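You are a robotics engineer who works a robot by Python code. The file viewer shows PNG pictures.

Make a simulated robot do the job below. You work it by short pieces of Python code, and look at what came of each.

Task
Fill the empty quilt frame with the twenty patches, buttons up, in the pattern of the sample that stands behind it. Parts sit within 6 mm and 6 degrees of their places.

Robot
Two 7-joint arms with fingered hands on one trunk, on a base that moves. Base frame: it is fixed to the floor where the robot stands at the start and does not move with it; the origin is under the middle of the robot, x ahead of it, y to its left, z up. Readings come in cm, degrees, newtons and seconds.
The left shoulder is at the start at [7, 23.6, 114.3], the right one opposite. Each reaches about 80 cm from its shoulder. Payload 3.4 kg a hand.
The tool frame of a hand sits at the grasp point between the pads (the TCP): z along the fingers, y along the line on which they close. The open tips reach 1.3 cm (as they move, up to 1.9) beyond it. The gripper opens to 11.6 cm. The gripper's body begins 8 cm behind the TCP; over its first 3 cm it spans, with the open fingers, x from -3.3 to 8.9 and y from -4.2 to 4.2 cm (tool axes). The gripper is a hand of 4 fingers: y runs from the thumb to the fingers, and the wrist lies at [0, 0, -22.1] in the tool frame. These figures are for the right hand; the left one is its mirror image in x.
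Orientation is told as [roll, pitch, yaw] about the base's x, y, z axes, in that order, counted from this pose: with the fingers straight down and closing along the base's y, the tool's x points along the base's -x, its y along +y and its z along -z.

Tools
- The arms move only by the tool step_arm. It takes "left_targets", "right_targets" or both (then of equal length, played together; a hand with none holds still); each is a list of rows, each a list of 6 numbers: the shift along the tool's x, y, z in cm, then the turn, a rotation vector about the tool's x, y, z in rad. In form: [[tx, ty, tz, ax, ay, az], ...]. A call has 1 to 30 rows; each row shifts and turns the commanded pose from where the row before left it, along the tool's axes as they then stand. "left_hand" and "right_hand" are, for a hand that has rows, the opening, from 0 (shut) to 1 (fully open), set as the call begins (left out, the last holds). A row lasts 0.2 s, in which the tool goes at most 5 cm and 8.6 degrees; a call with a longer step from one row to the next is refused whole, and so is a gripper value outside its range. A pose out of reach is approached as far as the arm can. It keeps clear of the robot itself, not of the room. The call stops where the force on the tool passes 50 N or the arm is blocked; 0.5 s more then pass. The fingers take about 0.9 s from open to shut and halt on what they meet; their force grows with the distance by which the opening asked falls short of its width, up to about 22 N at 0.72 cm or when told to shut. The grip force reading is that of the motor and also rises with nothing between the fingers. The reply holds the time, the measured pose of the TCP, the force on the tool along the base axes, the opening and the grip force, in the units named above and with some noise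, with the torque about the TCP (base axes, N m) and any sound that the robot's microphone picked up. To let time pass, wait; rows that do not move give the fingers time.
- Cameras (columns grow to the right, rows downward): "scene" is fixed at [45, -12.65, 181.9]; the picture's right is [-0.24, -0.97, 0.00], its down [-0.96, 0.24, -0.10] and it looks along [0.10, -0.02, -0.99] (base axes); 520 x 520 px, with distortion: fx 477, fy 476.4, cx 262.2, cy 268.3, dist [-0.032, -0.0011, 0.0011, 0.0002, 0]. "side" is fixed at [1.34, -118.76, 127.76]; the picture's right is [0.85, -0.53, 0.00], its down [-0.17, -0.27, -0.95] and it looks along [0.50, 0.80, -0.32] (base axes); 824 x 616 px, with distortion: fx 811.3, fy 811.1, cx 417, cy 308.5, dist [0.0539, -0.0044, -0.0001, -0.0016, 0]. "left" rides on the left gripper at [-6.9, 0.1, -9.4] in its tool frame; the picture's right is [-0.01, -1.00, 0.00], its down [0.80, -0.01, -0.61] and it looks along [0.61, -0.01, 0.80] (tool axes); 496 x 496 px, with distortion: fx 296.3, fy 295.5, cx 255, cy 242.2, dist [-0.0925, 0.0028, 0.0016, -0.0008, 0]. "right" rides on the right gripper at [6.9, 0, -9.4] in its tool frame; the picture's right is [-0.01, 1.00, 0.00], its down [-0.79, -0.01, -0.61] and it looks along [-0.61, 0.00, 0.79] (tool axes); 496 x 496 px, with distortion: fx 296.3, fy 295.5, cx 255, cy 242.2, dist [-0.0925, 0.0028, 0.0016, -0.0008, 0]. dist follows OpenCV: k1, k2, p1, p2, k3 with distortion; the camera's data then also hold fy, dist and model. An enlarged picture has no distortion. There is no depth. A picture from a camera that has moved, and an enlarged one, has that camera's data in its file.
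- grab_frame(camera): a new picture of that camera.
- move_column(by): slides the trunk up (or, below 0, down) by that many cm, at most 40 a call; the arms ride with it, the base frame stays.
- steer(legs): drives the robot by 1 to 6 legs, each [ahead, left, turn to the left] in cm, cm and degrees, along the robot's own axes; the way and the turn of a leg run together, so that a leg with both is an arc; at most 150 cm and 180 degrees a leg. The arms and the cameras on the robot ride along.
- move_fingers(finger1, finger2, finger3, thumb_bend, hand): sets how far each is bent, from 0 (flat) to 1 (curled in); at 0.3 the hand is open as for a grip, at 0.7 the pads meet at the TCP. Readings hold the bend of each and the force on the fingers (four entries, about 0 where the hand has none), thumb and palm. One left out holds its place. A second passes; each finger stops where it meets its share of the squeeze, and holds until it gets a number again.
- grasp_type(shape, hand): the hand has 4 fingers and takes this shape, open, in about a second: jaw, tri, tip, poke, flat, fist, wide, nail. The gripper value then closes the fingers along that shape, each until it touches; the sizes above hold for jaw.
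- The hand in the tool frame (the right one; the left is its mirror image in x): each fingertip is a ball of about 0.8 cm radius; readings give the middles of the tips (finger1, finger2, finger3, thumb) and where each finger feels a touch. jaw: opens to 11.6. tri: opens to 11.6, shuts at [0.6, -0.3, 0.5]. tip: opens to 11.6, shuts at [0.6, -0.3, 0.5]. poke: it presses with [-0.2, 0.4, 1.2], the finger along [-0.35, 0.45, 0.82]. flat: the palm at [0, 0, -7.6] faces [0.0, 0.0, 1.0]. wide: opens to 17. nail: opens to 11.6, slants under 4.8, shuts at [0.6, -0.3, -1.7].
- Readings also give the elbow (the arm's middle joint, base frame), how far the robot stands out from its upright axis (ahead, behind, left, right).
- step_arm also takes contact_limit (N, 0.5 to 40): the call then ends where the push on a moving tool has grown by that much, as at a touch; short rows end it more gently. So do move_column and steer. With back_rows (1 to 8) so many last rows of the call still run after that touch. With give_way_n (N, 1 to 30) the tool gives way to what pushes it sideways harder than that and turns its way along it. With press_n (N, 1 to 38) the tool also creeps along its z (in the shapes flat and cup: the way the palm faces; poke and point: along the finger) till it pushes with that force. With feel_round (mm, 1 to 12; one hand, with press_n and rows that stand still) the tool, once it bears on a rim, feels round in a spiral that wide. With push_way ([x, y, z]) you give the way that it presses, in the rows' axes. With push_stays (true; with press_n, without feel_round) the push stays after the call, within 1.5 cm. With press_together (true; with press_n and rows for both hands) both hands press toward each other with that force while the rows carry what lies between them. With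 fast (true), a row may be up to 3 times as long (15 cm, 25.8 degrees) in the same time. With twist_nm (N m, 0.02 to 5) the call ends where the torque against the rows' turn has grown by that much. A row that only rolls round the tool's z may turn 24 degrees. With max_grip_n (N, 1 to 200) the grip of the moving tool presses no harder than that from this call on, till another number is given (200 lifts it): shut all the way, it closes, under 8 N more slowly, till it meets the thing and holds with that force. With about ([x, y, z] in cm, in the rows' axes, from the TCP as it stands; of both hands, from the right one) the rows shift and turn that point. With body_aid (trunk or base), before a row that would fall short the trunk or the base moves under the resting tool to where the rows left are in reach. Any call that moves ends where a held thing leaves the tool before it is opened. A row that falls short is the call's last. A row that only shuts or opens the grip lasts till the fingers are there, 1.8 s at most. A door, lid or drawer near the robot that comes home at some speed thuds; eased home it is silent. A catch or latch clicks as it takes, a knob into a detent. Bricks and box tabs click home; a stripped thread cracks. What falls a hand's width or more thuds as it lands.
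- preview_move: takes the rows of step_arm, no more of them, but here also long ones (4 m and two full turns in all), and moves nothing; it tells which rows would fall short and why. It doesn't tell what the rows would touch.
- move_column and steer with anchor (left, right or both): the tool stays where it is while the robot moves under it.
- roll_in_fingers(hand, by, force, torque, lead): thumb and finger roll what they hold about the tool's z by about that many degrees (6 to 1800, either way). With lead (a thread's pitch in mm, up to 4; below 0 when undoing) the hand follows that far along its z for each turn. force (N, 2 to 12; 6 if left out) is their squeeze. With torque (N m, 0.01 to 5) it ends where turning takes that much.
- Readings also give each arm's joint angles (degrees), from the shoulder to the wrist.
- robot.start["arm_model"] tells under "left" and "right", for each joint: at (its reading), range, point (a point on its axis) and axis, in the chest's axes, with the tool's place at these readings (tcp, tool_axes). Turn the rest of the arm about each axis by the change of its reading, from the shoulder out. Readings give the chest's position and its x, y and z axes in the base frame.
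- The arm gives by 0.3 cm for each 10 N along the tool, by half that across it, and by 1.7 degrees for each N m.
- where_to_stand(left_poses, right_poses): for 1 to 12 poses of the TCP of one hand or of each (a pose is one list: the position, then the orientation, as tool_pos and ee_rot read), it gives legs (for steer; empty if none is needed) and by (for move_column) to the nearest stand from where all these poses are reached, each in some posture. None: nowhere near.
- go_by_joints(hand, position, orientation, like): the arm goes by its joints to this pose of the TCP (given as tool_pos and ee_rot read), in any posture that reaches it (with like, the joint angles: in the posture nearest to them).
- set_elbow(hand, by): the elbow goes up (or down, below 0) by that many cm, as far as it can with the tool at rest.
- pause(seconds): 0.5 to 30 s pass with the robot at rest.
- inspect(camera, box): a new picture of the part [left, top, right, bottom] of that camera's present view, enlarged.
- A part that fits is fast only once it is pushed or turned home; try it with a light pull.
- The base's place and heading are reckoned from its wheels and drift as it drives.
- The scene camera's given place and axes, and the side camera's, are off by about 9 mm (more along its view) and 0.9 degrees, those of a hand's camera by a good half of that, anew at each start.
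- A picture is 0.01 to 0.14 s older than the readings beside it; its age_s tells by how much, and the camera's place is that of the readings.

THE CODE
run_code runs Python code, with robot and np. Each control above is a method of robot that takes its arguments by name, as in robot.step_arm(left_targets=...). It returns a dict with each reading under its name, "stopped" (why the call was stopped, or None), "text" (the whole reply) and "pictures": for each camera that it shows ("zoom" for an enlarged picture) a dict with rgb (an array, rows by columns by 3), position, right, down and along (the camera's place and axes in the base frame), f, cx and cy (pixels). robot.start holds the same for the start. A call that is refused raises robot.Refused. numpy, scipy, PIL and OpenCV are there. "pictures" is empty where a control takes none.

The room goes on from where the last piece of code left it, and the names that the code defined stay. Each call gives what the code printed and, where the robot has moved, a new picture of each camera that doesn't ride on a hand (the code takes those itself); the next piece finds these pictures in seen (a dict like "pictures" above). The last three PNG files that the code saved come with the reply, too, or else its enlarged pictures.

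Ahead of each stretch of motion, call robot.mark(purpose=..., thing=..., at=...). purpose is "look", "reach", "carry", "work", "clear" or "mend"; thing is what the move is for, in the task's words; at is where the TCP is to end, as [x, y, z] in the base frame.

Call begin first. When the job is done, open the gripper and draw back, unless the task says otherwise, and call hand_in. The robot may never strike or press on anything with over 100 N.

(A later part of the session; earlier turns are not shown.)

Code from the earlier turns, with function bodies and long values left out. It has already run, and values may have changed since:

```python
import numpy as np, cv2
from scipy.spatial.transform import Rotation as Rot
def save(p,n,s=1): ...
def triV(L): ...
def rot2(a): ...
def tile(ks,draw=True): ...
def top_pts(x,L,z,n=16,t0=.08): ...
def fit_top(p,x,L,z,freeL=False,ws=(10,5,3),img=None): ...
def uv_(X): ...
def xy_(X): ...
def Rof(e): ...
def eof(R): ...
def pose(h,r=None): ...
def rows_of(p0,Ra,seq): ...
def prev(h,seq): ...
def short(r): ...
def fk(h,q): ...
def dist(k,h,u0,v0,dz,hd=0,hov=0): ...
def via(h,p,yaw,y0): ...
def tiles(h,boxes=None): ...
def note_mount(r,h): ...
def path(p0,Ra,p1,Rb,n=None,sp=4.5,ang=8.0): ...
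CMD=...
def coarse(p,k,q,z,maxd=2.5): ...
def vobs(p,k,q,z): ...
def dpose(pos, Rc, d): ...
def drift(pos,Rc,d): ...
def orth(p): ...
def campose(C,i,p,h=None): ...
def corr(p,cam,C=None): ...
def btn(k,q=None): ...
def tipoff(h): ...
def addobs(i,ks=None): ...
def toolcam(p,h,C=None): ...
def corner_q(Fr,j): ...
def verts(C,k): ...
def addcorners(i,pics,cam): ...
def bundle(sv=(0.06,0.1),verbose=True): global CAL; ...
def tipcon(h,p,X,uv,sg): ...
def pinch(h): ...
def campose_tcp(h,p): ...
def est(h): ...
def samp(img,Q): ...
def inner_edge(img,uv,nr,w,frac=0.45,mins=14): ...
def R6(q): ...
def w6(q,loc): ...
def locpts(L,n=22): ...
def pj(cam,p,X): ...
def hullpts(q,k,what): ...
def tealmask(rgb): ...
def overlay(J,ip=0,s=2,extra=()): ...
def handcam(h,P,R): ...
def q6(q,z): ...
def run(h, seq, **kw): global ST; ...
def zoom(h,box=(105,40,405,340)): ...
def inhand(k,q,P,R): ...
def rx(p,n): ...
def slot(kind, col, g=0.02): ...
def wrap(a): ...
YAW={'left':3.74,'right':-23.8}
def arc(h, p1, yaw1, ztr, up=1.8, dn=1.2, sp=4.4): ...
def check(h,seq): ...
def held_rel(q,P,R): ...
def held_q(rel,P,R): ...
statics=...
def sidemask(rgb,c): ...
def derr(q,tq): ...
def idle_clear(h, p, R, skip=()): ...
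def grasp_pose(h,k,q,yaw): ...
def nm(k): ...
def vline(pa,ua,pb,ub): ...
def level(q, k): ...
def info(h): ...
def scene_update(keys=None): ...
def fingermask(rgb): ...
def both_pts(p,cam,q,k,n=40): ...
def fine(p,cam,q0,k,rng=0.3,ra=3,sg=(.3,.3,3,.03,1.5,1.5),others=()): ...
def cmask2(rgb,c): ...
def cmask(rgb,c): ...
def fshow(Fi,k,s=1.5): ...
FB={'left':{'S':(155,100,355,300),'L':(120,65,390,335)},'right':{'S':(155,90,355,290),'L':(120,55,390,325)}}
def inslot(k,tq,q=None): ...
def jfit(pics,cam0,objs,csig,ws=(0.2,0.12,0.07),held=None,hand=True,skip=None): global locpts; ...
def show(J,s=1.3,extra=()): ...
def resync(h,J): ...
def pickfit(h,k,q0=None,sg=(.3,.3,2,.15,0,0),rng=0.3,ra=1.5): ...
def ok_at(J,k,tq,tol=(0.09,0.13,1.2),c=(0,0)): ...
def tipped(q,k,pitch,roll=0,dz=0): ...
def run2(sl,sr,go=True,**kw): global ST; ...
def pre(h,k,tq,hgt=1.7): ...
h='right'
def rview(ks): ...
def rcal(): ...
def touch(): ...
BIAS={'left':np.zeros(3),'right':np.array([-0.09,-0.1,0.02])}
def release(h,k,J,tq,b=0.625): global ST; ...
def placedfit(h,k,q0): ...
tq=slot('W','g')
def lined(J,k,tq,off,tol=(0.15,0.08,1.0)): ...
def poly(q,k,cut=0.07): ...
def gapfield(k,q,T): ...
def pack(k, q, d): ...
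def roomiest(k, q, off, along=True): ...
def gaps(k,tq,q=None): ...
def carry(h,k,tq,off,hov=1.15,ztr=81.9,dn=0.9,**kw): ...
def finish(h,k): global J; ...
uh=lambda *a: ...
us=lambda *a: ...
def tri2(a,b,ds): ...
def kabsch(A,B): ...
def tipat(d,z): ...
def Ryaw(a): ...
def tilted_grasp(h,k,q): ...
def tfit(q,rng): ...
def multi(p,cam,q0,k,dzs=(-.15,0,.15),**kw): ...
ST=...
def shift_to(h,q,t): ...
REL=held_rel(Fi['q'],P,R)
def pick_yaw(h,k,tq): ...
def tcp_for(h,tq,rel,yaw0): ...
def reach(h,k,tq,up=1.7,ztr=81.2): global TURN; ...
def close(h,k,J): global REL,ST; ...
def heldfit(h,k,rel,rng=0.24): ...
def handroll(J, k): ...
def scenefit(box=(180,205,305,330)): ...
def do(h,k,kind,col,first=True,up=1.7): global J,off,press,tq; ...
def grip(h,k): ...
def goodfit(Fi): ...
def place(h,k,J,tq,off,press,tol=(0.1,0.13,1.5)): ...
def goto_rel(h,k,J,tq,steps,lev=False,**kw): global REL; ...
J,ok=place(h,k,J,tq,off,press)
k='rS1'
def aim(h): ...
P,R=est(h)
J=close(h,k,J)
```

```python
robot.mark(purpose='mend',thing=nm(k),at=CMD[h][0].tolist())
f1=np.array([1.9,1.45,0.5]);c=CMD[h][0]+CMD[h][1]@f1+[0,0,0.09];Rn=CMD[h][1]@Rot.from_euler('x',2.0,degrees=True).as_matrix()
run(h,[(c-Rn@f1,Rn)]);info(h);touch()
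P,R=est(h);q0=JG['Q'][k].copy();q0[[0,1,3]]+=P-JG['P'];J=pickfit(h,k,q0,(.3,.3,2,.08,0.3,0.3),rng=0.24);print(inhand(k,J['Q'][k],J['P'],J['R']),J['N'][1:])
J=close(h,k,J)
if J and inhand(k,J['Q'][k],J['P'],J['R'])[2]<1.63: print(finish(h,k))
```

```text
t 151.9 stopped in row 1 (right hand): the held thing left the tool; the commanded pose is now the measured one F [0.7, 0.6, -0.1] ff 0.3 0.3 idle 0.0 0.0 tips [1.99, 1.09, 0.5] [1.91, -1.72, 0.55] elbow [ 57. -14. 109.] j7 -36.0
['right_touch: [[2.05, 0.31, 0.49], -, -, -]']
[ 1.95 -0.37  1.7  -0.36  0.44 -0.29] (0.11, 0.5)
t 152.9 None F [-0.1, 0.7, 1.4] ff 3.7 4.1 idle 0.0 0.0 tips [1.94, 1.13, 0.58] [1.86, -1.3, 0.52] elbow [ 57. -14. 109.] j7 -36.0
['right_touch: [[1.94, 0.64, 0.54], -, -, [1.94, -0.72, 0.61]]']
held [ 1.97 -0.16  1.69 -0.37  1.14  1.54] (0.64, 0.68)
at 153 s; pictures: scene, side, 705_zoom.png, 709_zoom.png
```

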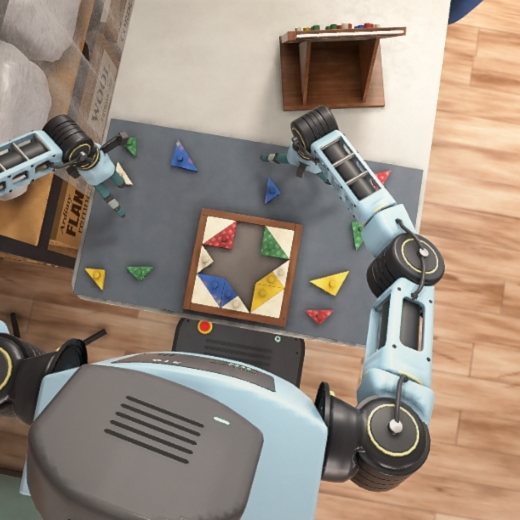

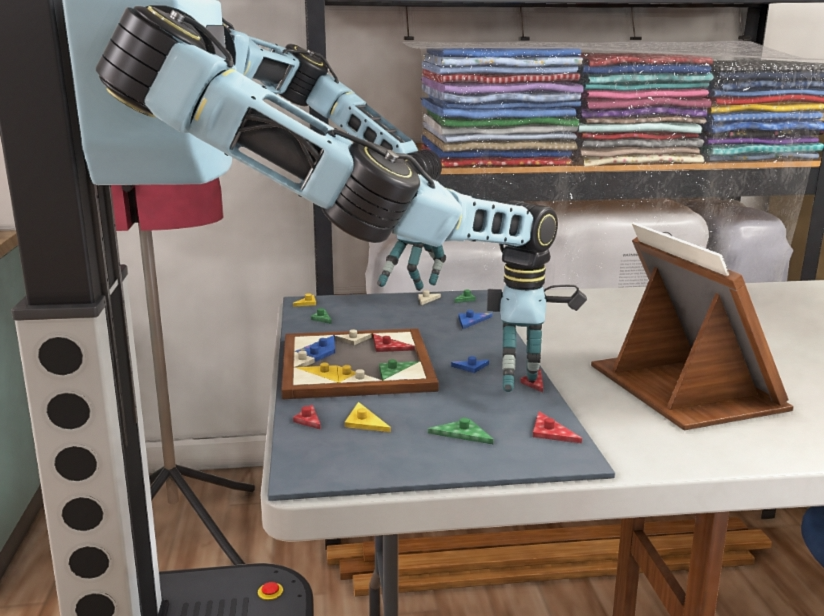

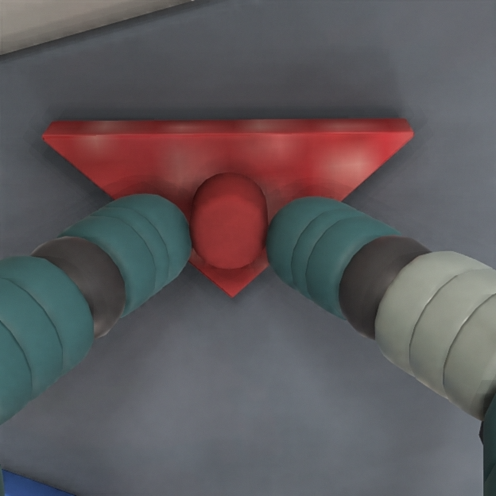

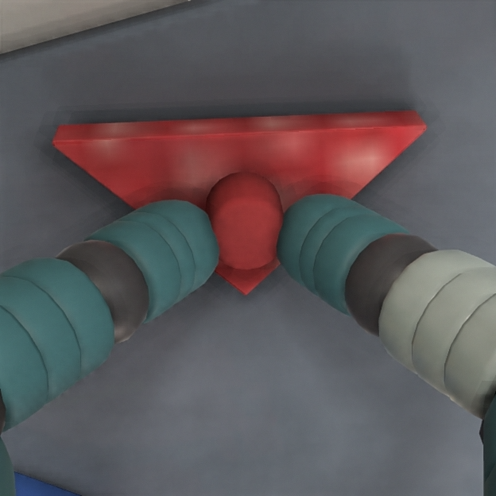

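```python
P,R=est(h);CMD[h]=(P,R);YAW[h]+=wrap(eof(R)[2]-YAW[h])
run(h,[(P,R),(P-[0,0,0.1],R),(P-[0,0,0.17],R)],max_grip_n=2.5);info(h);touch()
P,R=est(h);q0=held_q(REL,P,R);q0[3]+=0.08;Fi=multi(zoom(h,FB[h]['S']),handcam(h,P,R),q0,k,dzs=(-.08,0,.08),rng=0.2,sg=(.3,.3,3,.08,.5,.5));ih=inhand(k,Fi['q'],P,R);print(ih,Fi['r'],Fi['score'])
save(fshow(Fi,k,1.1),'a.png')
if ST['stopped'] is None and ih[2]<1.64:
    REL=held_rel(Fi['q'],P,R);J=carry(h,k,tq,off,hov=1.2,dn=1.0,max_grip_n=5.5)
    if J: J,ok=place(h,k,J,tq,off,press);show(J,1.1);print(ok)
```

```text
t 153.7 None F [0.4, 0.2, 2.0] ff 1.5 2.3 idle 0.1 0.1 tips [1.94, 1.24, 0.49] [1.82, -1.35, 0.57] elbow [ 57. -14. 109.] j7 -36.2
['right_touch: [[1.96, 0.58, 0.55], -, -, [1.98, -0.77, 0.77]]']
[ 2.   -0.1   1.63 -0.12 -0.12 -0.34] 0.13 0.72
t 156.2 None F [0.4, 0.0, 0.0] ff 1.0 1.0 idle 0.1 0.0 tips [1.9, 1.25, 0.64] [1.82, -1.35, 0.57] elbow [ 53. -11. 105.] j7 -0.5
fine [ 2.02 -0.11  1.7   0.21 -0.19 -0.29] 0.15 0.75 cam [ 0.09  0.   -0.13  0.01 -0.08 -0.03] 726 err [0.07 0.73 0.12 1.06 1.54 0.03]
None F [-0.6, 0.2, -0.1] 0.9 1.0 fine [ 1.99 -0.11  1.75  0.07 -1.71 -0.37] 0.4 0.76 err [ 0.13  0.02  0.02  0.09 -0.02 -1.83] {'wC0': 0.13, 'rL1': 0.13, 'wS4': 0.03, 'rail': 0.02}
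False
at 158 s; pictures: scene, side, a.png
```

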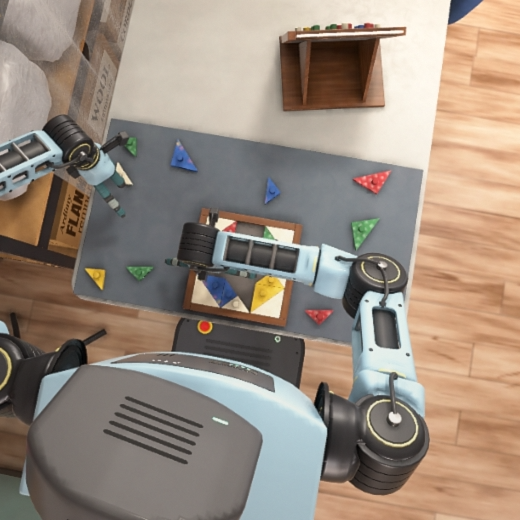

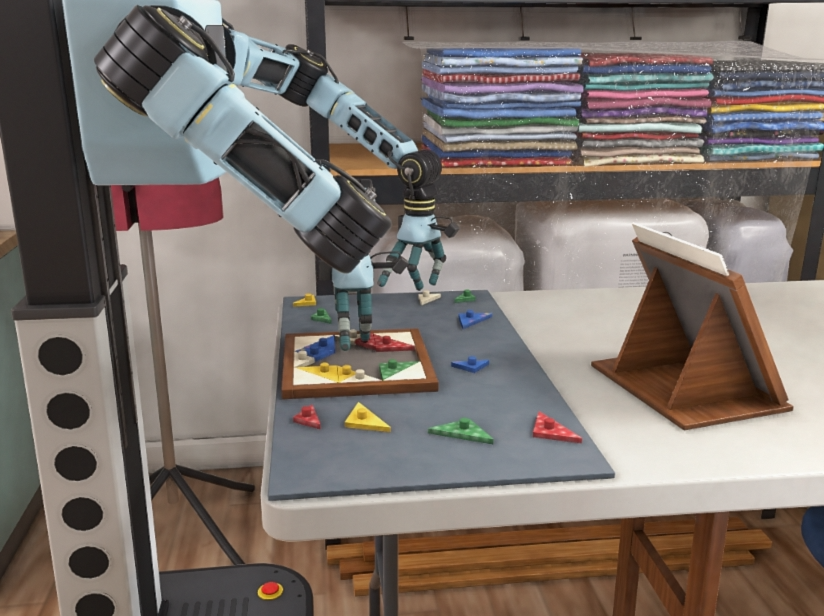

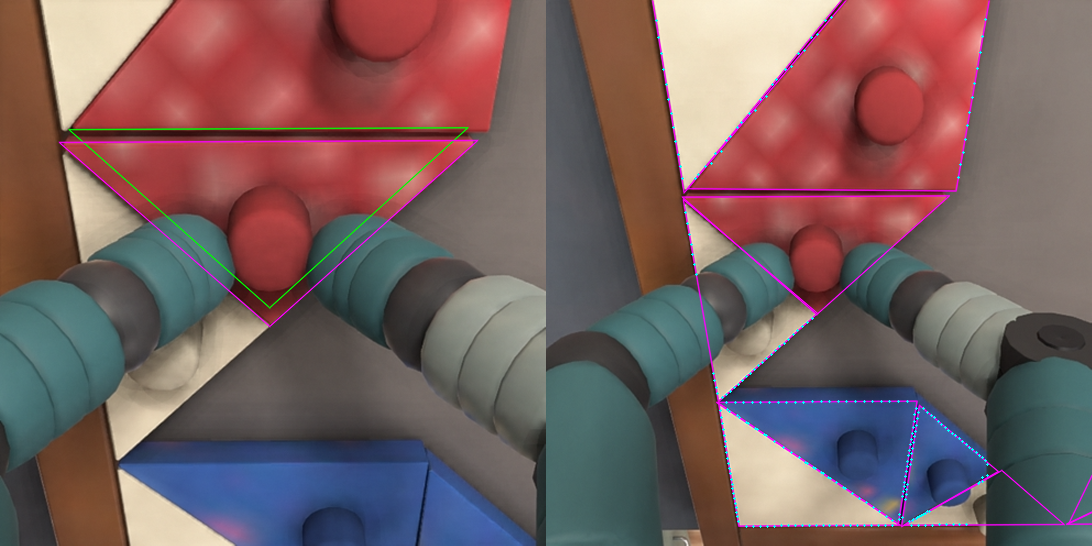

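```python
J=goto_rel(h,k,J,tq,[(-0.03,0.0,0.15)]);J=release(h,k,J,tq)
if max(ST[h+'_finger forces'])<0.25:
    TILT=0.8;k='gL2';print(do(h,k,'B','g'))
```

```text
None F [-1.1, -0.7, 0.9] 1.7 0.7 fine [ 1.89 -0.06  1.71  0.22 -6.98  0.02] 0.39 0.79 err [ 0.07  0.02  0.49  0.15 -0.12 -5.16] {'wC0': 0.09, 'rL1': 0.04, 'wS4': 0.08, 'rail': 0.01}
t 159.7 None F [-0.9, -0.4, -0.4] ff 0.0 0.0 idle 0.0 0.2 tips [1.95, 1.91, 0.57] [1.88, -2.08, 0.54] elbow [ 53. -11. 104.] j7 -0.1
(84, 0.14) placed [ 0.1  -0.1   0.46]
gL2 yaw 63 turn -18 idle room 0.71
scene [ 0.01 -0.01  0.02] rS1 [0.12, -0.02, 0.48] 66
packed [-0.05 -0.17] -0.01
room [0.24 0.68] 0.3
seen [ 0.01 -0.06  0.03 -0.01] (0.1, 0.74)
down [ 0.03  0.11 -0.01] (0.21, 0.67)
t 165.9 None F [1.7, -0.8, 3.0] ff 5.4 5.2 idle 0.1 0.1 tips [1.96, 1.53, 0.56] [1.88, -1.11, 0.48] elbow [ 46. -28. 106.] j7 67.5
['right_touch: [[1.86, 1.36, 1.01], -, -, [2.02, -0.52, 0.55]]']
held [ 1.93  0.08  1.53 -0.67 -0.12 -0.45] (0.17, 0.67)
t 168.3 None F [0.2, 0.2, 0.0] ff 2.8 2.9 idle 0.0 0.1 tips [1.91, 1.6, 0.72] [1.84, -0.99, 0.53] elbow [ 47. -19. 101.] j7 115.7
fine [ 1.89  0.14  1.57 -7.38 -1.69  1.45] 0.25 0.65 cam [ 0.1   0.06  0.02 -0.21  0.17  0.05] 836 err [ 0.43  0.89  2.19  1.2  -6.61 -1.57]
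None F [0.6, 0.3, 0.1] 2.6 2.8 fine [ 1.89  0.13  1.58 -7.32 -2.1   1.66] 0.2 0.74 err [ 0.18  0.61 -0.04  0.92 -0.01 -0.37] {'wC3': 0.58, 'yL1': 0.29, 'gL1': 0.29, 'wS3': 0.23, 'yS2': 0.24, 'rail': 0.55}
None F [0.2, 1.0, 0.0] 2.4 2.3 fine [ 1.9   0.2   1.57 -6.86 -1.92  1.43] 0.27 0.75 err [ 0.02  0.05 -0.31  0.35  0.53 -0.33] {'wC3': 0.07, 'yL1': 0.27, 'gL1': 0.0, 'wS3': 0.05, 'yS2': 0.09, 'rail': 0.03}
t 171.8 None F [-0.1, 0.1, -0.5] ff 0.0 0.0 idle 0.1 0.0 tips [1.96, 2.15, 0.78] [1.92, -1.95, 0.46] elbow [ 47. -20. 101.] j7 111.6
(112, 0.22) placed [ 0.03  0.07 -0.06]
True
at 172 s; pictures: scene, side, a.png
```

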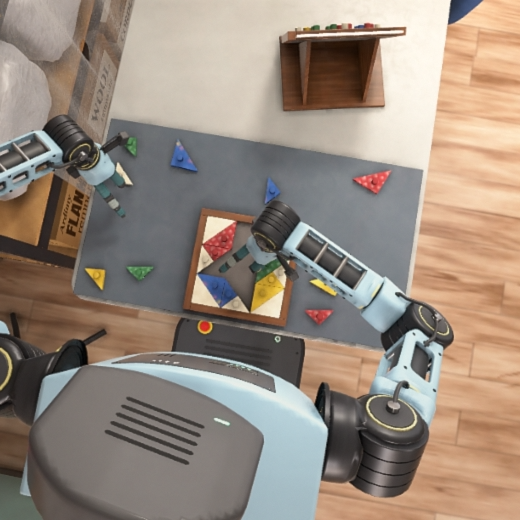

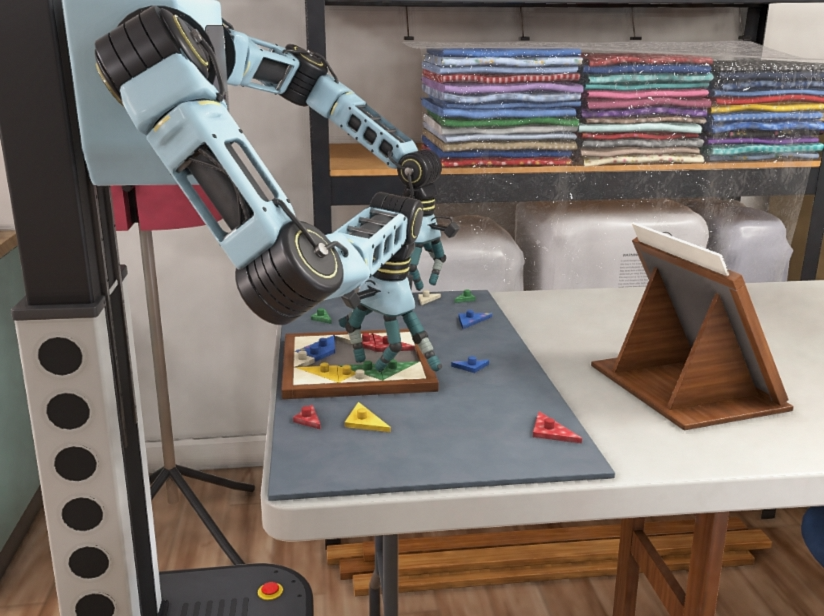

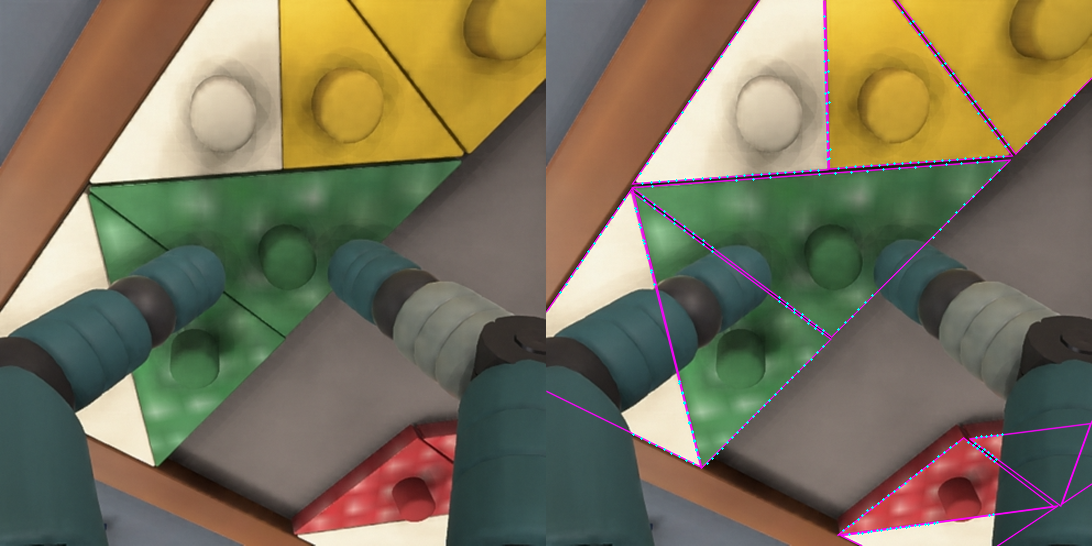

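```python
k='yL2';print(do(h,k,'B','y'))
```

```text
yL2 yaw 25 turn 110 idle room 0.59
scene [ 0.01 -0.01  0.02] gL1 [-0.05, -0.06, 0.06] 66; rS1 [0.12, -0.02, 0.48] 66; gL2 [-0.01, 0.07, -0.51] 66
packed [-0.03 -0.18] -0.01
room [0.24 0.68] 0.29
seen [-0.16  0.09 -0.25  0.18] (0.1, 0.88)
down [-0.08 -0.1   0.2 ] (0.25, 0.76)
down [-0.02  0.01  0.06] (0.13, 0.84)
t 176.6 None F [-0.8, -0.4, 0.3] ff 3.9 3.4 idle 0.0 0.0 tips [1.96, 1.68, 0.61] [1.96, -0.89, 0.45] elbow [ 40. -31. 106.] j7 123.0
['right_touch: [[1.7, 1.29, 0.93], -, -, [1.87, -0.33, 0.55]]']
held [1.79 0.25 1.56 0.83 0.18 0.25] (0.21, 0.64)
t 180.5 None F [-0.5, -0.1, 0.0] ff 3.1 3.4 idle 0.0 0.0 tips [1.85, 1.79, 0.65] [1.85, -0.88, 0.39] elbow [ 50. -17. 103.] j7 48.3
fine [1.91 0.23 1.55 1.97 6.19 1.24] 0.21 0.82 cam [ 0.06 -0.03 -0.01 -0.11  0.24  0.14] 773 err [0.28 0.78 1.16 1.33 0.81 6.42]
None F [0.2, -1.1, -0.8] 3.2 3.4 fine [1.91 0.23 1.55 2.94 6.64 1.21] 0.2 0.81 err [ 0.19  0.77 -0.1   0.95  0.94  0.25] {'yL1': 0.4, 'bL2': 0.36, 'wS2': 0.24, 'yS2': 0.52, 'bS2': 0.37, 'gL2': 0.39}
stopped in row 4 (right hand): the force on the tool changed by as much as was asked; the commanded pose now lies on the row's line, as far along as the tool got F [1.0, 0.2, -0.4] 1.2 2.1 fine [ 1.95  0.13  1.54  0.68 11.32  0.85] 0.46 0.86 err [ 0.14  0.09 -0.41  0.29 -2.09  4.45] {'wC2': 0.06, 'yL1': -0.06, 'bL2': 0.48, 'wS2': 0.17, 'yS2': 0.11, 'bS2': 0.32, 'gL2': 0.22, 'rail': 0.15}
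resync [  2.55   6.81 109.91]
False
at 183 s; pictures: scene, side, a.png
```

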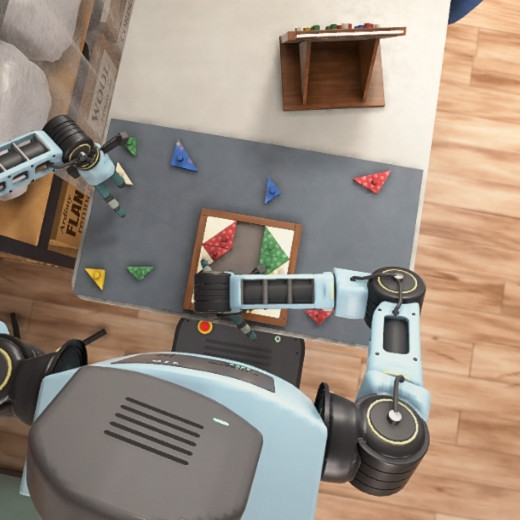

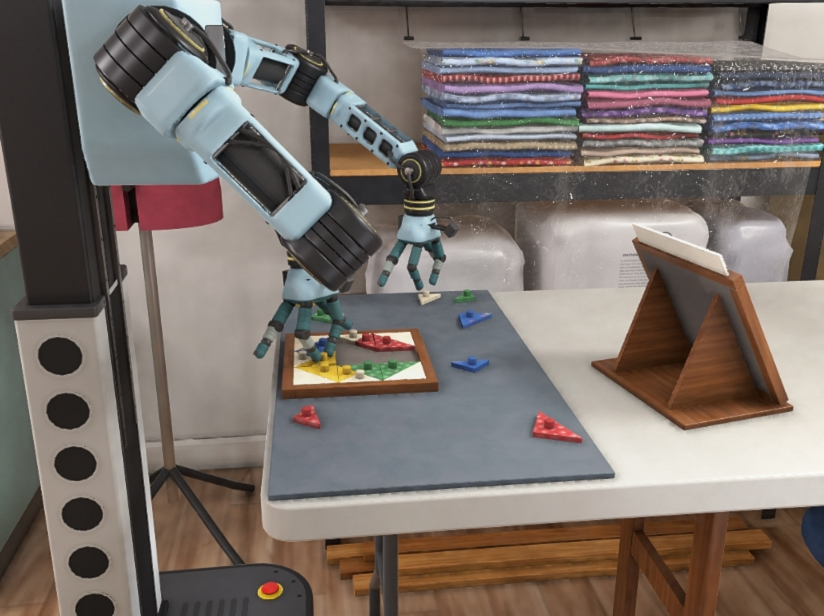

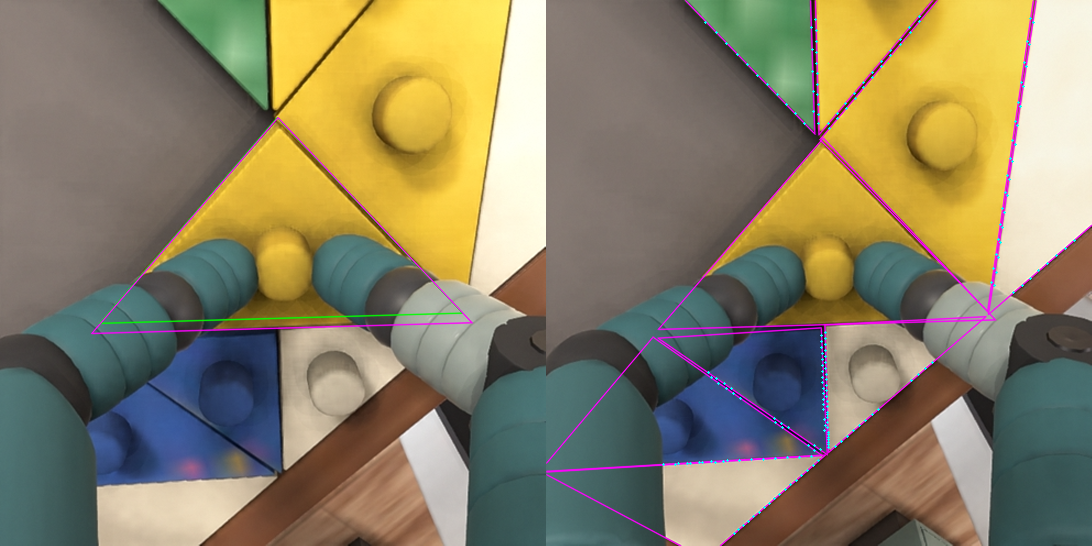

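```python
q0=J['Q'][k].copy();q0[4:]=0;pz=J['Fi']['p'];cam=handcam(h,J['P'],J['R'])
alt=[fine(pz,cam,tipped(q0,k,pt)+np.r_[rot2(tq[2])@[dx,0],0,0,0,0],k,rng=0.06,ra=0.75,sg=(.3,.3,3,.04,2,2)) for pt in(0,3,-3) for dx in(-0.15,-0.07)]
for f in alt: print(f['r'],f['score'],f['n'],derr(f['q'],tq),gaps(k,tq,f['q']))
Fi=max(alt,key=lambda f:f['score']-0.3*f['r']);save(np.hstack([cv2.resize(pz['rgb'],None,fx=1.4,fy=1.4,interpolation=cv2.INTER_CUBIC),fshow(Fi,k,1.4)]),'a.png')
```

```text
0.18 0.75 [24, 11, 22, 0, 0, 0] [ 0.08  0.16 -0.52  0.29 -2.2  -0.98] {'wC2': 0.14, 'yL1': 0.03, 'bL2': 0.38, 'wS2': 0.1, 'yS2': 0.19, 'bS2': 0.26, 'gL2': 0.22, 'rail': 0.15}
0.09 0.79 [24, 11, 12, 0, 0, 0] [ 0.09  0.15 -0.83  0.29 -1.76 -0.04] {'wC2': 0.14, 'yL1': 0.0, 'bL2': 0.41, 'wS2': 0.09, 'yS2': 0.17, 'bS2': 0.27, 'gL2': 0.23, 'rail': 0.14}
0.22 0.64 [21, 5, 21, 0, 0, 0] [-0.02  0.07 -0.36  0.32 -0.09  2.84] {'wC2': 0.09, 'yL1': 0.04, 'bL2': 0.37, 'wS2': 0.02, 'yS2': 0.25, 'bS2': 0.16, 'gL2': 0.34, 'rail': 0.02}
0.24 0.75 [23, 11, 22, 0, 0, 0] [ 0.08  0.16 -0.52  0.3  -1.6   0.13] {'wC2': 0.14, 'yL1': 0.03, 'bL2': 0.38, 'wS2': 0.1, 'yS2': 0.19, 'bS2': 0.26, 'gL2': 0.22, 'rail': 0.15}
0.2 0.81 [19, 11, 22, 26, 0, 26] [ 0.02  0.08 -0.34  0.29 -2.16 -6.03] {'wC2': 0.07, 'yL1': 0.02, 'bL2': 0.4, 'wS2': 0.06, 'yS2': 0.22, 'bS2': 0.2, 'gL2': 0.31, 'rail': 0.06}
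0.22 0.76 [21, 8, 24, 25, 0, 0] [ 0.08  0.01 -0.21  0.29  0.49 -4.28] {'wC2': -0.01, 'yL1': -0.06, 'bL2': 0.47, 'wS2': 0.12, 'yS2': 0.19, 'bS2': 0.26, 'gL2': 0.31, 'rail': 0.06}
at 183 s; pictures: a.png
```

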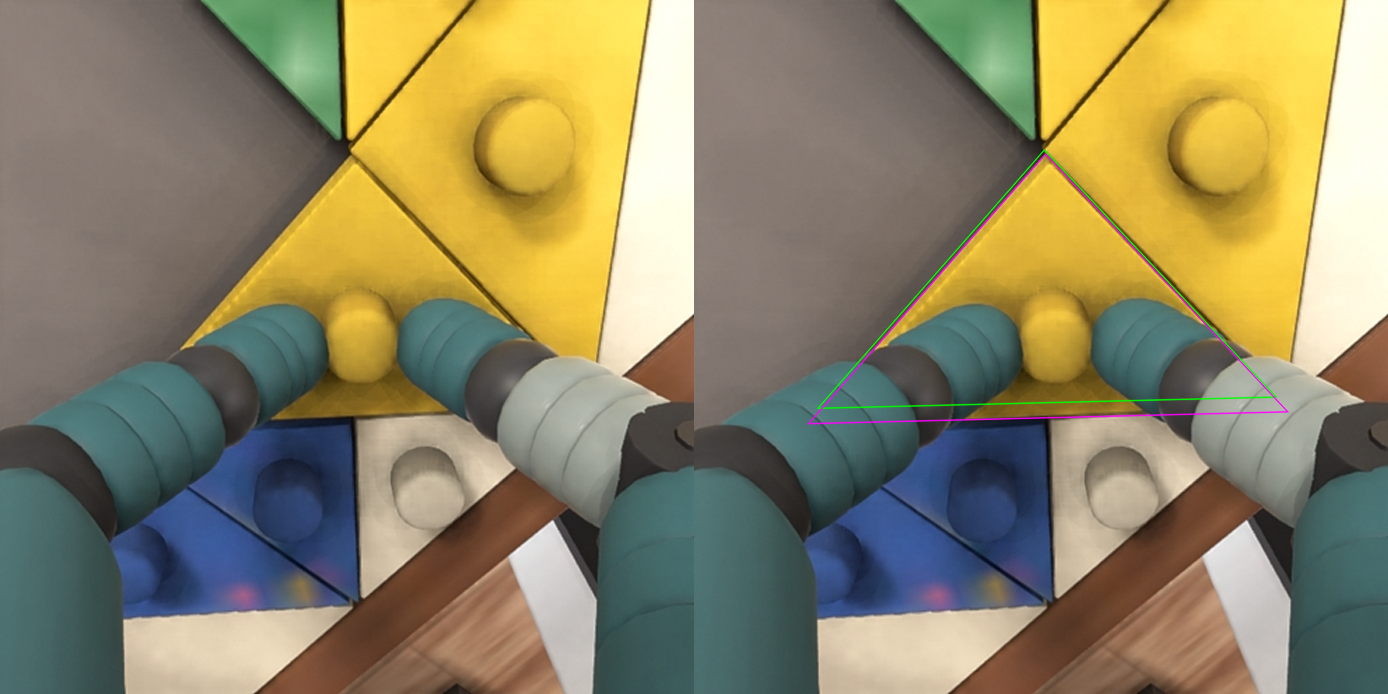

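```python
J['Q'][k]=alt[4]['q'];J=release(h,k,J,tq);print(gaps(k,tq,J['Q'][k]));show(J,1.1)
```

```text
t 184.3 None F [0.1, 1.0, -0.5] ff 0.0 0.0 idle 0.0 0.0 tips [1.9, 2.09, 0.47] [1.8, -1.99, 0.55] elbow [ 52. -15. 104.] j7 56.5
(99, 0.18) placed [ 0.05  0.13 -0.26]
{'wC2': 0.1, 'yL1': 0.04, 'bL2': 0.38, 'wS2': 0.09, 'yS2': 0.22, 'bS2': 0.23, 'gL2': 0.26, 'rail': 0.11}
at 184 s; pictures: scene, side, a.png
```

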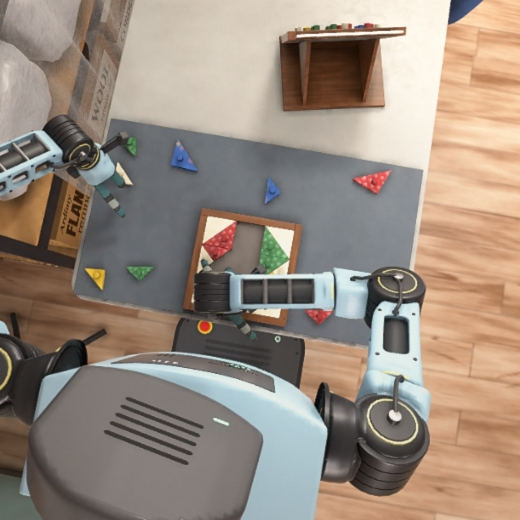

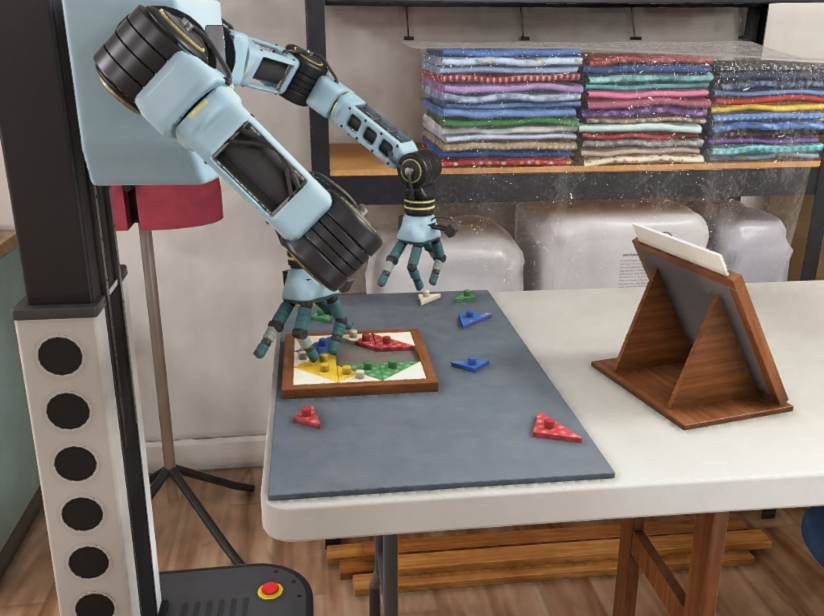

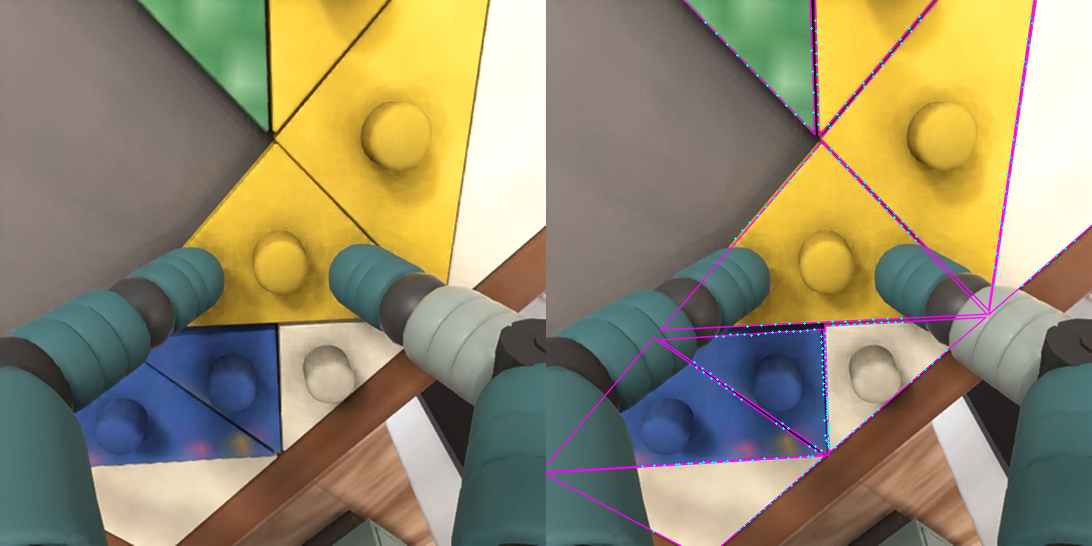

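```python
def heldfit(h,k,rel,rng=0.24):
    P,R=est(h);pics=[zoom(h),zoom(h,(0,0,300,300)),zoom(h,(196,0,496,300))];pz=zoom(h,FB[h][k[1]]);cam=handcam(h,P,R);q0=held_q(rel,P,R)
    hyp=abs(wrap(q0[2]-YAW[h]))>90 if h=='left' else abs(wrap(q0[2]-YAW[h]))<90
    sg=(.3,.3,3,.08,3,3) if hyp else (.3,.3,3,.03,2,1.3)
    def merit(f): return f['score']-0.3*f['r']-(0 if hyp else 0.004*(derr(f['q'],q0)[5]-derr(q0,q0)[5])**2)
    Fi=fine(pz,cam,q0,k,rng=rng,sg=sg)
    if Fi['r']>0.2 or Fi['score']<0.6 or not hyp:
        alt=[Fi]+[fine(pz,cam,tipped(q0,k,pt,ro)+[0,0,da,0,0,0],k,rng=0.4,sg=sg) for pt,ro,da in[(0,0,0),(-3,0,0),(3,0,0),(0,0,5),(0,0,-5),(0,4,0),(0,-4,0)]];Fi=max(alt,key=merit)
    rel2=held_rel(Fi['q'],P,R);P2,R2=P,R
    for ws in((.3,.2),(.12,.07)):
        o=statics();o[k]=(held_q(rel2,P2,R2),[0]*6)
        J=jfit(pics,handcam(h,P2,R2),o,(.2,.2,.12,.12,.12,.35),ws=ws,held=k,skip=k)
        Rw=Rot.from_rotvec(np.radians(J['dcam'][3:])).as_matrix();c0=handcam(h,P2,R2)[0];P2=c0+J['dcam'][:3]+Rw@(P2-c0);R2=Rw@R2
    J['Q'][k]=held_q(rel2,P2,R2);J['P'],J['R']=P2,R2;J['d']=np.r_[P2-P,np.degrees(Rot.from_matrix(R2@R.T).as_rotvec())];J['Fi']=Fi;J['rel']=rel2
    print('fine',inhand(k,Fi['q'],P,R),Fi['r'],Fi['score'],end='')
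    return J
TURNS={'wS1':46}
if reach('right','rL2',slot('B','r')):
    TURNS['rL2']=TURN;h='left';k='wS1';TURN=46
    robot.mark(purpose='reach',thing=nm(k),at=(CMD[h][0]-[0,0,1.7]).tolist())
    print(do(h,k,'W','r',first=False))
```

```text
rL2 yaw 203 turn -68 idle room 9
scene [ 0.01 -0.    0.02] rS1 [0.12, -0.02, 0.48] 66; yL2 [0.03, 0.11, -0.13] 66
room [0.4  0.06] 0.09
seen [-0.02  0.05 -0.04 -0.01] (0.1, 0.87)
down [ 0.05 -0.    0.07] (0.13, 0.85)
down [ 0.02  0.05 -0.02] (0.8, 0.79)
t 189.3 None F [-0.6, 0.3, 1.3] ff 1.0 0.0 idle 0.0 0.0 tips [-1.88, 2.2, 0.43] [-1.78, -2.08, 0.36] elbow [ 49.  59. 118.] j7 -99.2
False
at 190 s; pictures: scene, side, a.png
```

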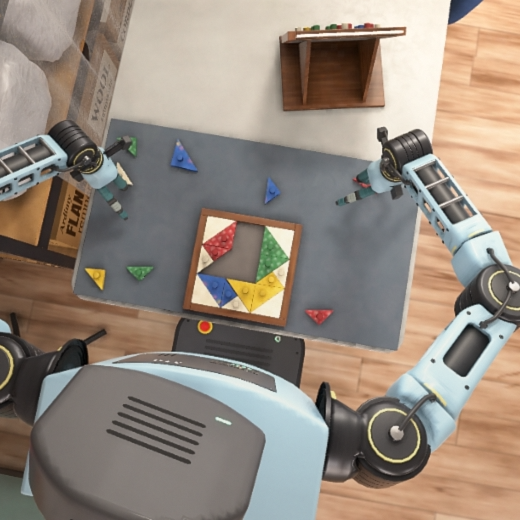

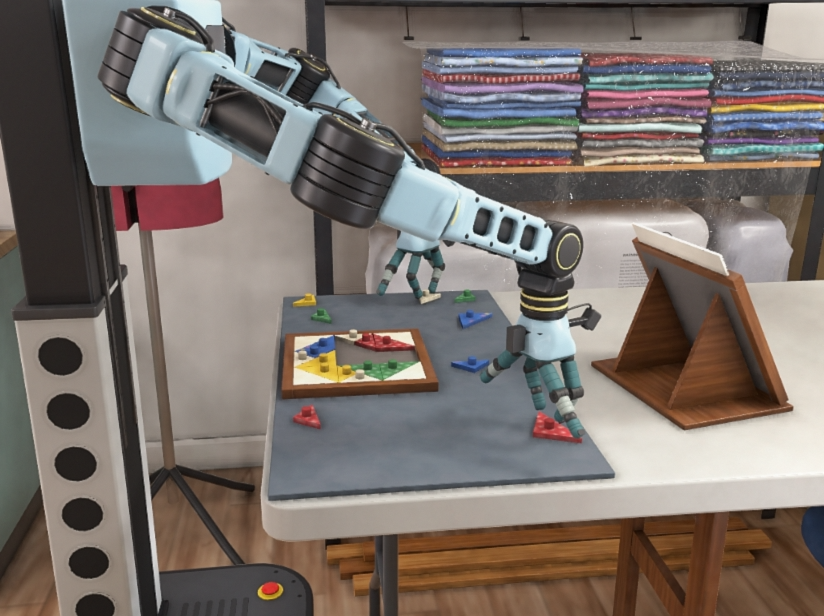

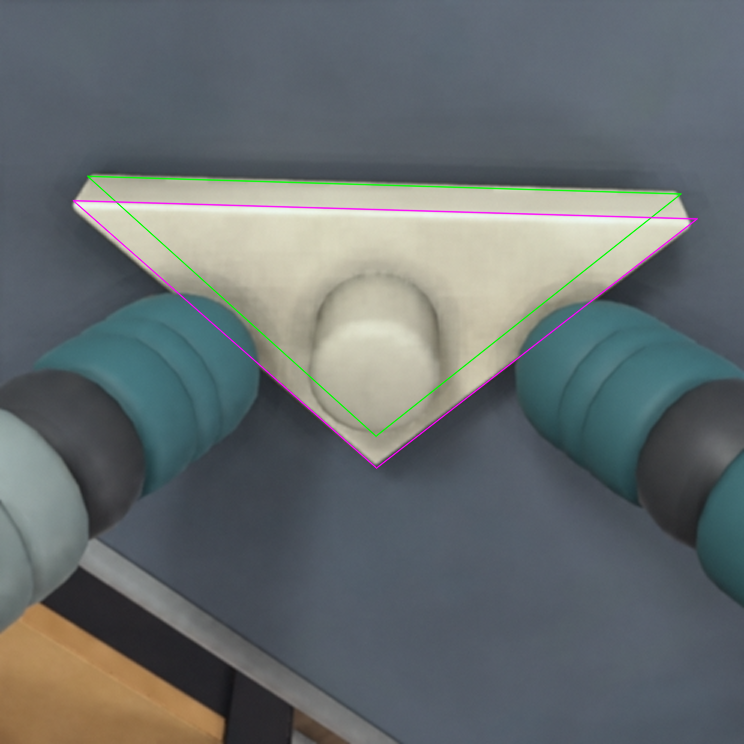

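```python
def aim(h):
    pn=pinch(h).copy();pn[1]=-0.03;pn[2]=1.56;return pn+BIAS[h]
def regrip(h,k,dz):
    run(h,[(CMD[h][0]+[0,0,dz],CMD[h][1])]);info(h)
    P,R=est(h);q0=held_q(held_rel(JG['Q'][k],JG['P'],JG['R']),P,R);q0[3]-=dz*0.7;q0[4:]=0;J=pickfit(h,k,q0,(.3,.3,2,.08,0,0),rng=0.24);print(inhand(k,J['Q'][k],J['P'],J['R']),J['N'][1:])
    return close(h,k,J) if max(ST[h+'_finger forces'])<0.3 else None
J=regrip(h,k,0.1)
if J and inhand(k,J['Q'][k],J['P'],J['R'])[2]<1.64:
    J=carry(h,k,tq,off,hov=1.2,dn=1.0)
    if J:
        J=goto_rel(h,k,J,tq,[(*off,0.95)])
        if lined(J,k,tq,off,(0.2,0.08,1.5)): J,ok=place(h,k,J,tq,off,press);print(ok)
        show(J,1.1)
```

```text
t 190.0 None F [-0.7, -0.3, -0.3] ff 0.0 0.0 idle 0.0 0.0 tips [-1.85, 2.25, 0.48] [-1.78, -2.08, 0.36] elbow [ 49.  59. 118.] j7 -99.4
[-1.95 -0.05  1.46  0.19  0.02  0.16] (0.12, 0.85)
t 191.3 None F [-0.1, -0.6, 0.8] ff 0.2 1.0 idle 0.0 0.0 tips [-1.88, 1.48, 0.36] [-1.77, -1.23, 0.51] elbow [ 49.  59. 118.] j7 -99.4
['left_touch: [-, -, -, [-1.99, -1.0, 1.11]]']
held [-1.84  0.21  1.5   0.19  0.05 -0.29] (0.29, 0.75)
at 191 s; pictures: scene, side, a.png
```

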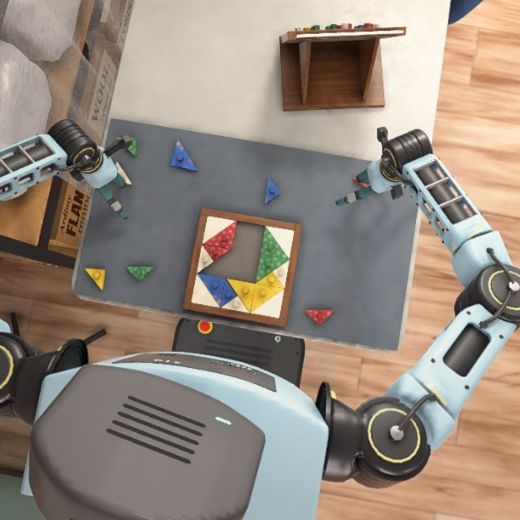

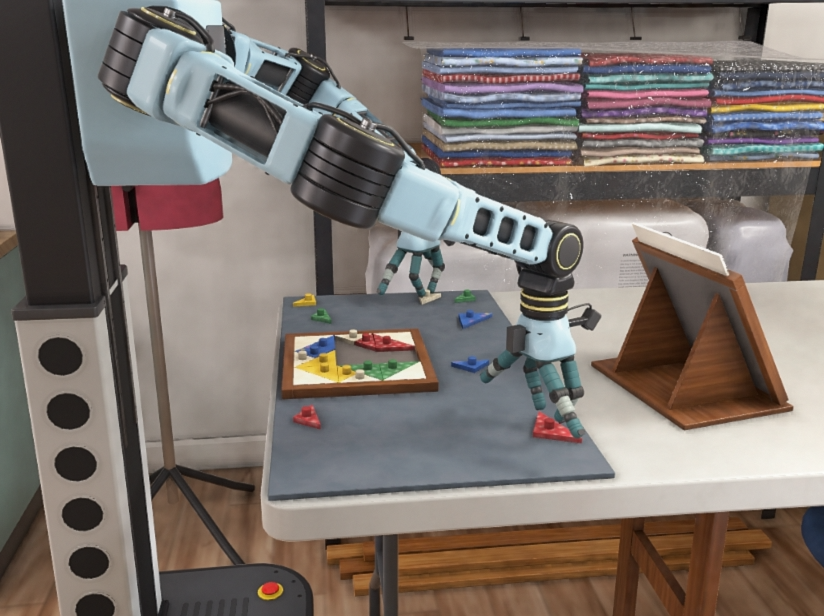

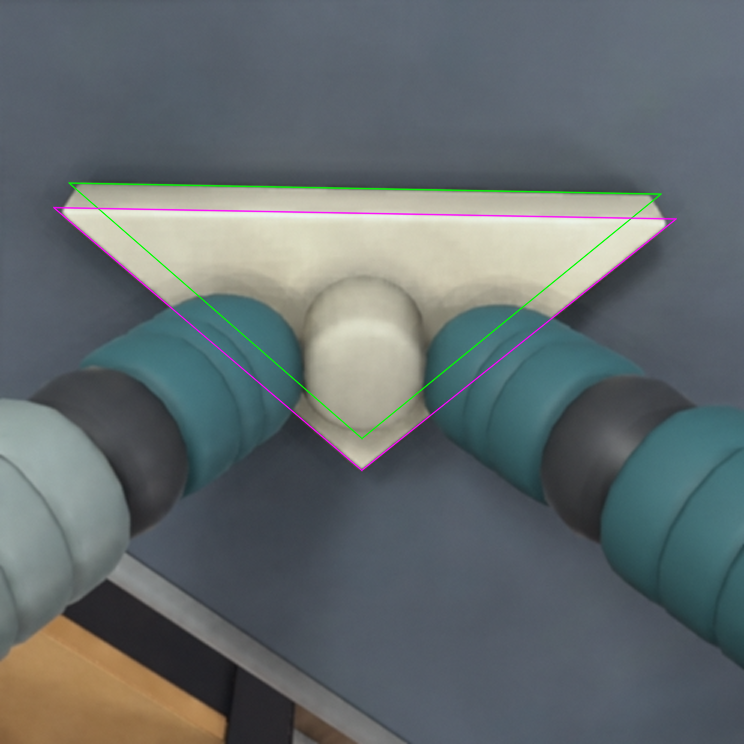

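```python
_close=close
def close(h,k,J):
    J2=_close(h,k,J);f=ST[h+'_finger forces'];T=np.array(ST[h+'_fingertips'])
    if J2 is None and min(f[0],f[4])<0.9 and max(f[0],f[4])<2 and inhand(k,JG['Q'][k],JG['P'],JG['R'])[2]<1.62: J2=_close(h,k,JG)
    return J2
J=_close(h,k,JG)
if J and inhand(k,J['Q'][k],J['P'],J['R'])[2]<1.64:
    J=carry(h,k,tq,off,hov=1.2,dn=1.0)
    if J:
        J=goto_rel(h,k,J,tq,[(*off,0.95)])
        if lined(J,k,tq,off,(0.2,0.08,1.5)): J,ok=place(h,k,J,tq,off,press);print(ok)
        show(J,1.1)
```

```text
t 192.4 None F [0.2, -0.2, 0.5] ff 1.6 1.4 idle 0.0 0.0 tips [-1.86, 1.85, 0.63] [-1.9, -0.91, 0.51] elbow [ 49.  59. 118.] j7 -99.3
['left_touch: [[-1.9, 1.15, 0.55], -, -, [-1.87, -0.24, 0.52]]']
held [-1.92  0.39  1.52  0.2   0.38  3.64] (0.14, 0.62)
t 195.8 None F [1.1, -0.7, 0.3] ff 1.3 1.3 idle 0.0 0.1 tips [-1.86, 1.85, 0.63] [-1.9, -0.91, 0.51] elbow [ 58.  41. 112.] j7 -7.8
fine [-1.91  0.31  1.58  1.11 -0.68  6.9 ] 0.06 0.83 cam [ 0.02  0.05 -0.08 -0.08  0.01  0.11] 410 err [ 0.42  0.07  3.12  1.    0.48 -0.62]
None F [-0.9, -0.1, -0.5] 1.3 1.3 fine [-1.91  0.32  1.58  1.81 -0.65  7.18] 0.06 0.86 err [ 0.44 -0.01  0.4   0.94  0.35  0.23] {'wC0': 0.49, 'wC3': 0.39, 'rL1': 0.09, 'gL1': 0.11, 'rail': 0.43}
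None F [-0.3, 0.2, 0.3] 1.2 1.9 fine [-1.86  0.32  1.57  1.77 -2.06  6.82] 0.06 0.6 err [-0.04 -0.11 -0.47  0.14  0.28 -1.52] {'wC0': 0.18, 'wC3': 0.24, 'rL1': 0.04, 'gL1': 0.2, 'rail': -0.04}
t 198.6 None F [0.8, 0.2, 0.3] ff 0.1 0.0 idle 0.1 0.0 tips [-1.87, 2.14, 0.49] [-1.93, -1.93, 0.43] elbow [ 58.  41. 112.] j7 -11.6
(120, 0.1) placed [-0.03 -0.15 -0.13]
True
at 199 s; pictures: scene, side, a.png
```

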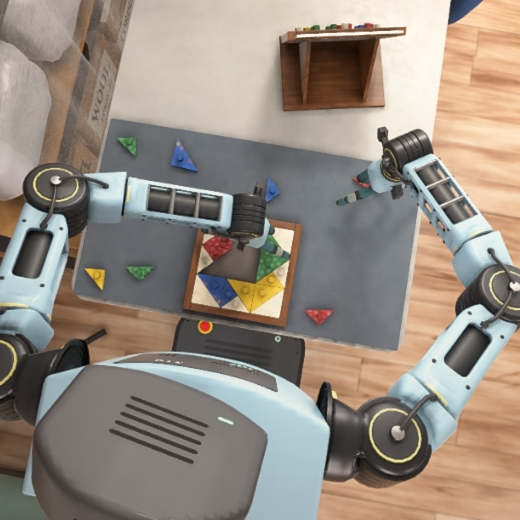

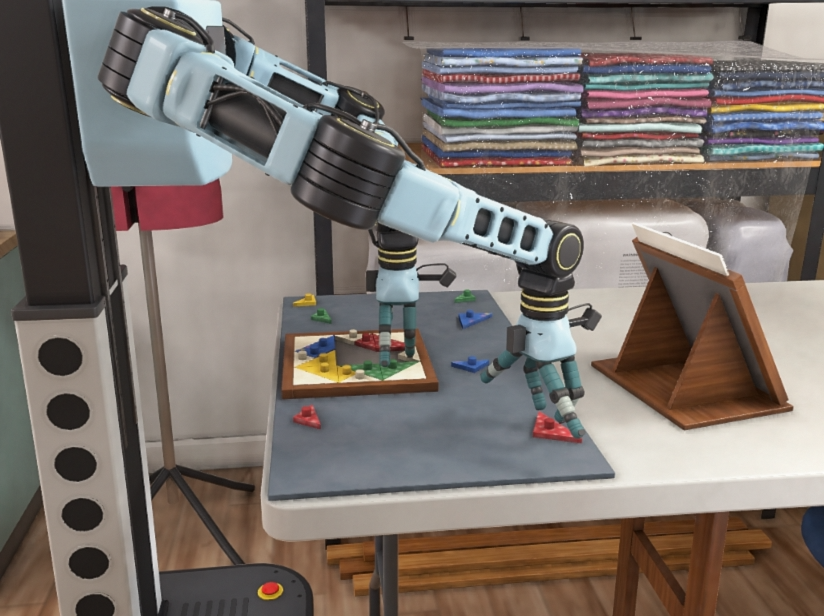

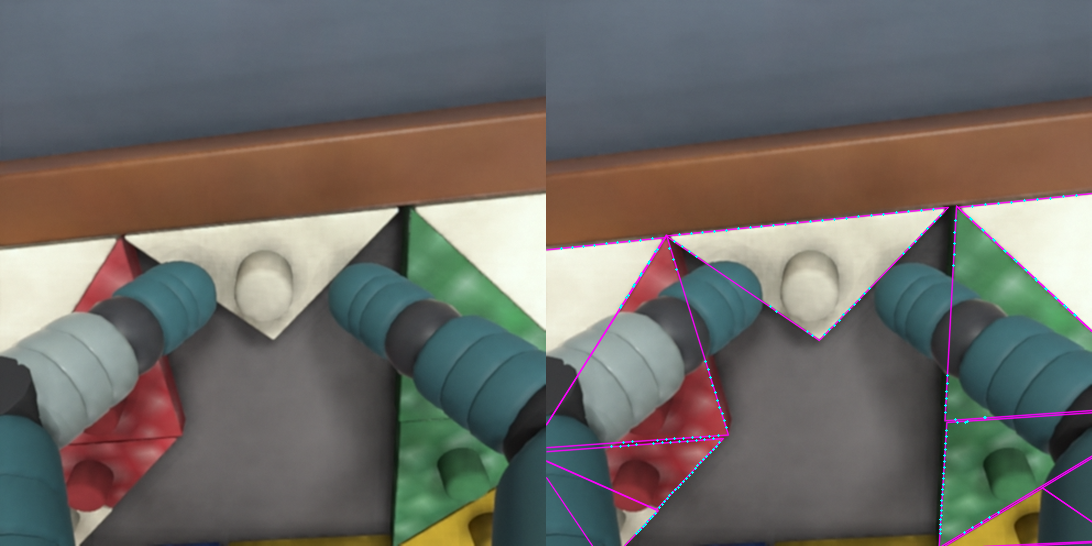

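```python
TILT=0.5
k='gS1';print(do(h,k,'C','g'))
```

```text
gS1 yaw -35 turn 124 idle room 8.06
scene [ 0.01 -0.    0.02] rL1 [-0.04, 0.07, 0.14] 66; rS1 [0.13, -0.03, 0.5] 66; wS1 [-0.02, -0.15, -0.08] 66
packed [-0.02 -0.14] -0.01
{'gL1': 0.24, 'gL2': 0.28, 'wS1': 0.42}
seen [ 0.05  0.03 -0.12 -0.09] (0.1, 0.71)
down [0.23 0.04 0.03] (0.48, 0.51)
t 202.9 None F [-0.5, 0.1, 2.8] ff 0.2 2.2 idle 0.0 0.0 tips [-1.87, 2.14, 0.49] [-1.76, -1.97, 0.51] elbow [ 53.  54. 115.] j7 -98.7
False
at 203 s; pictures: scene, side, a.png
```

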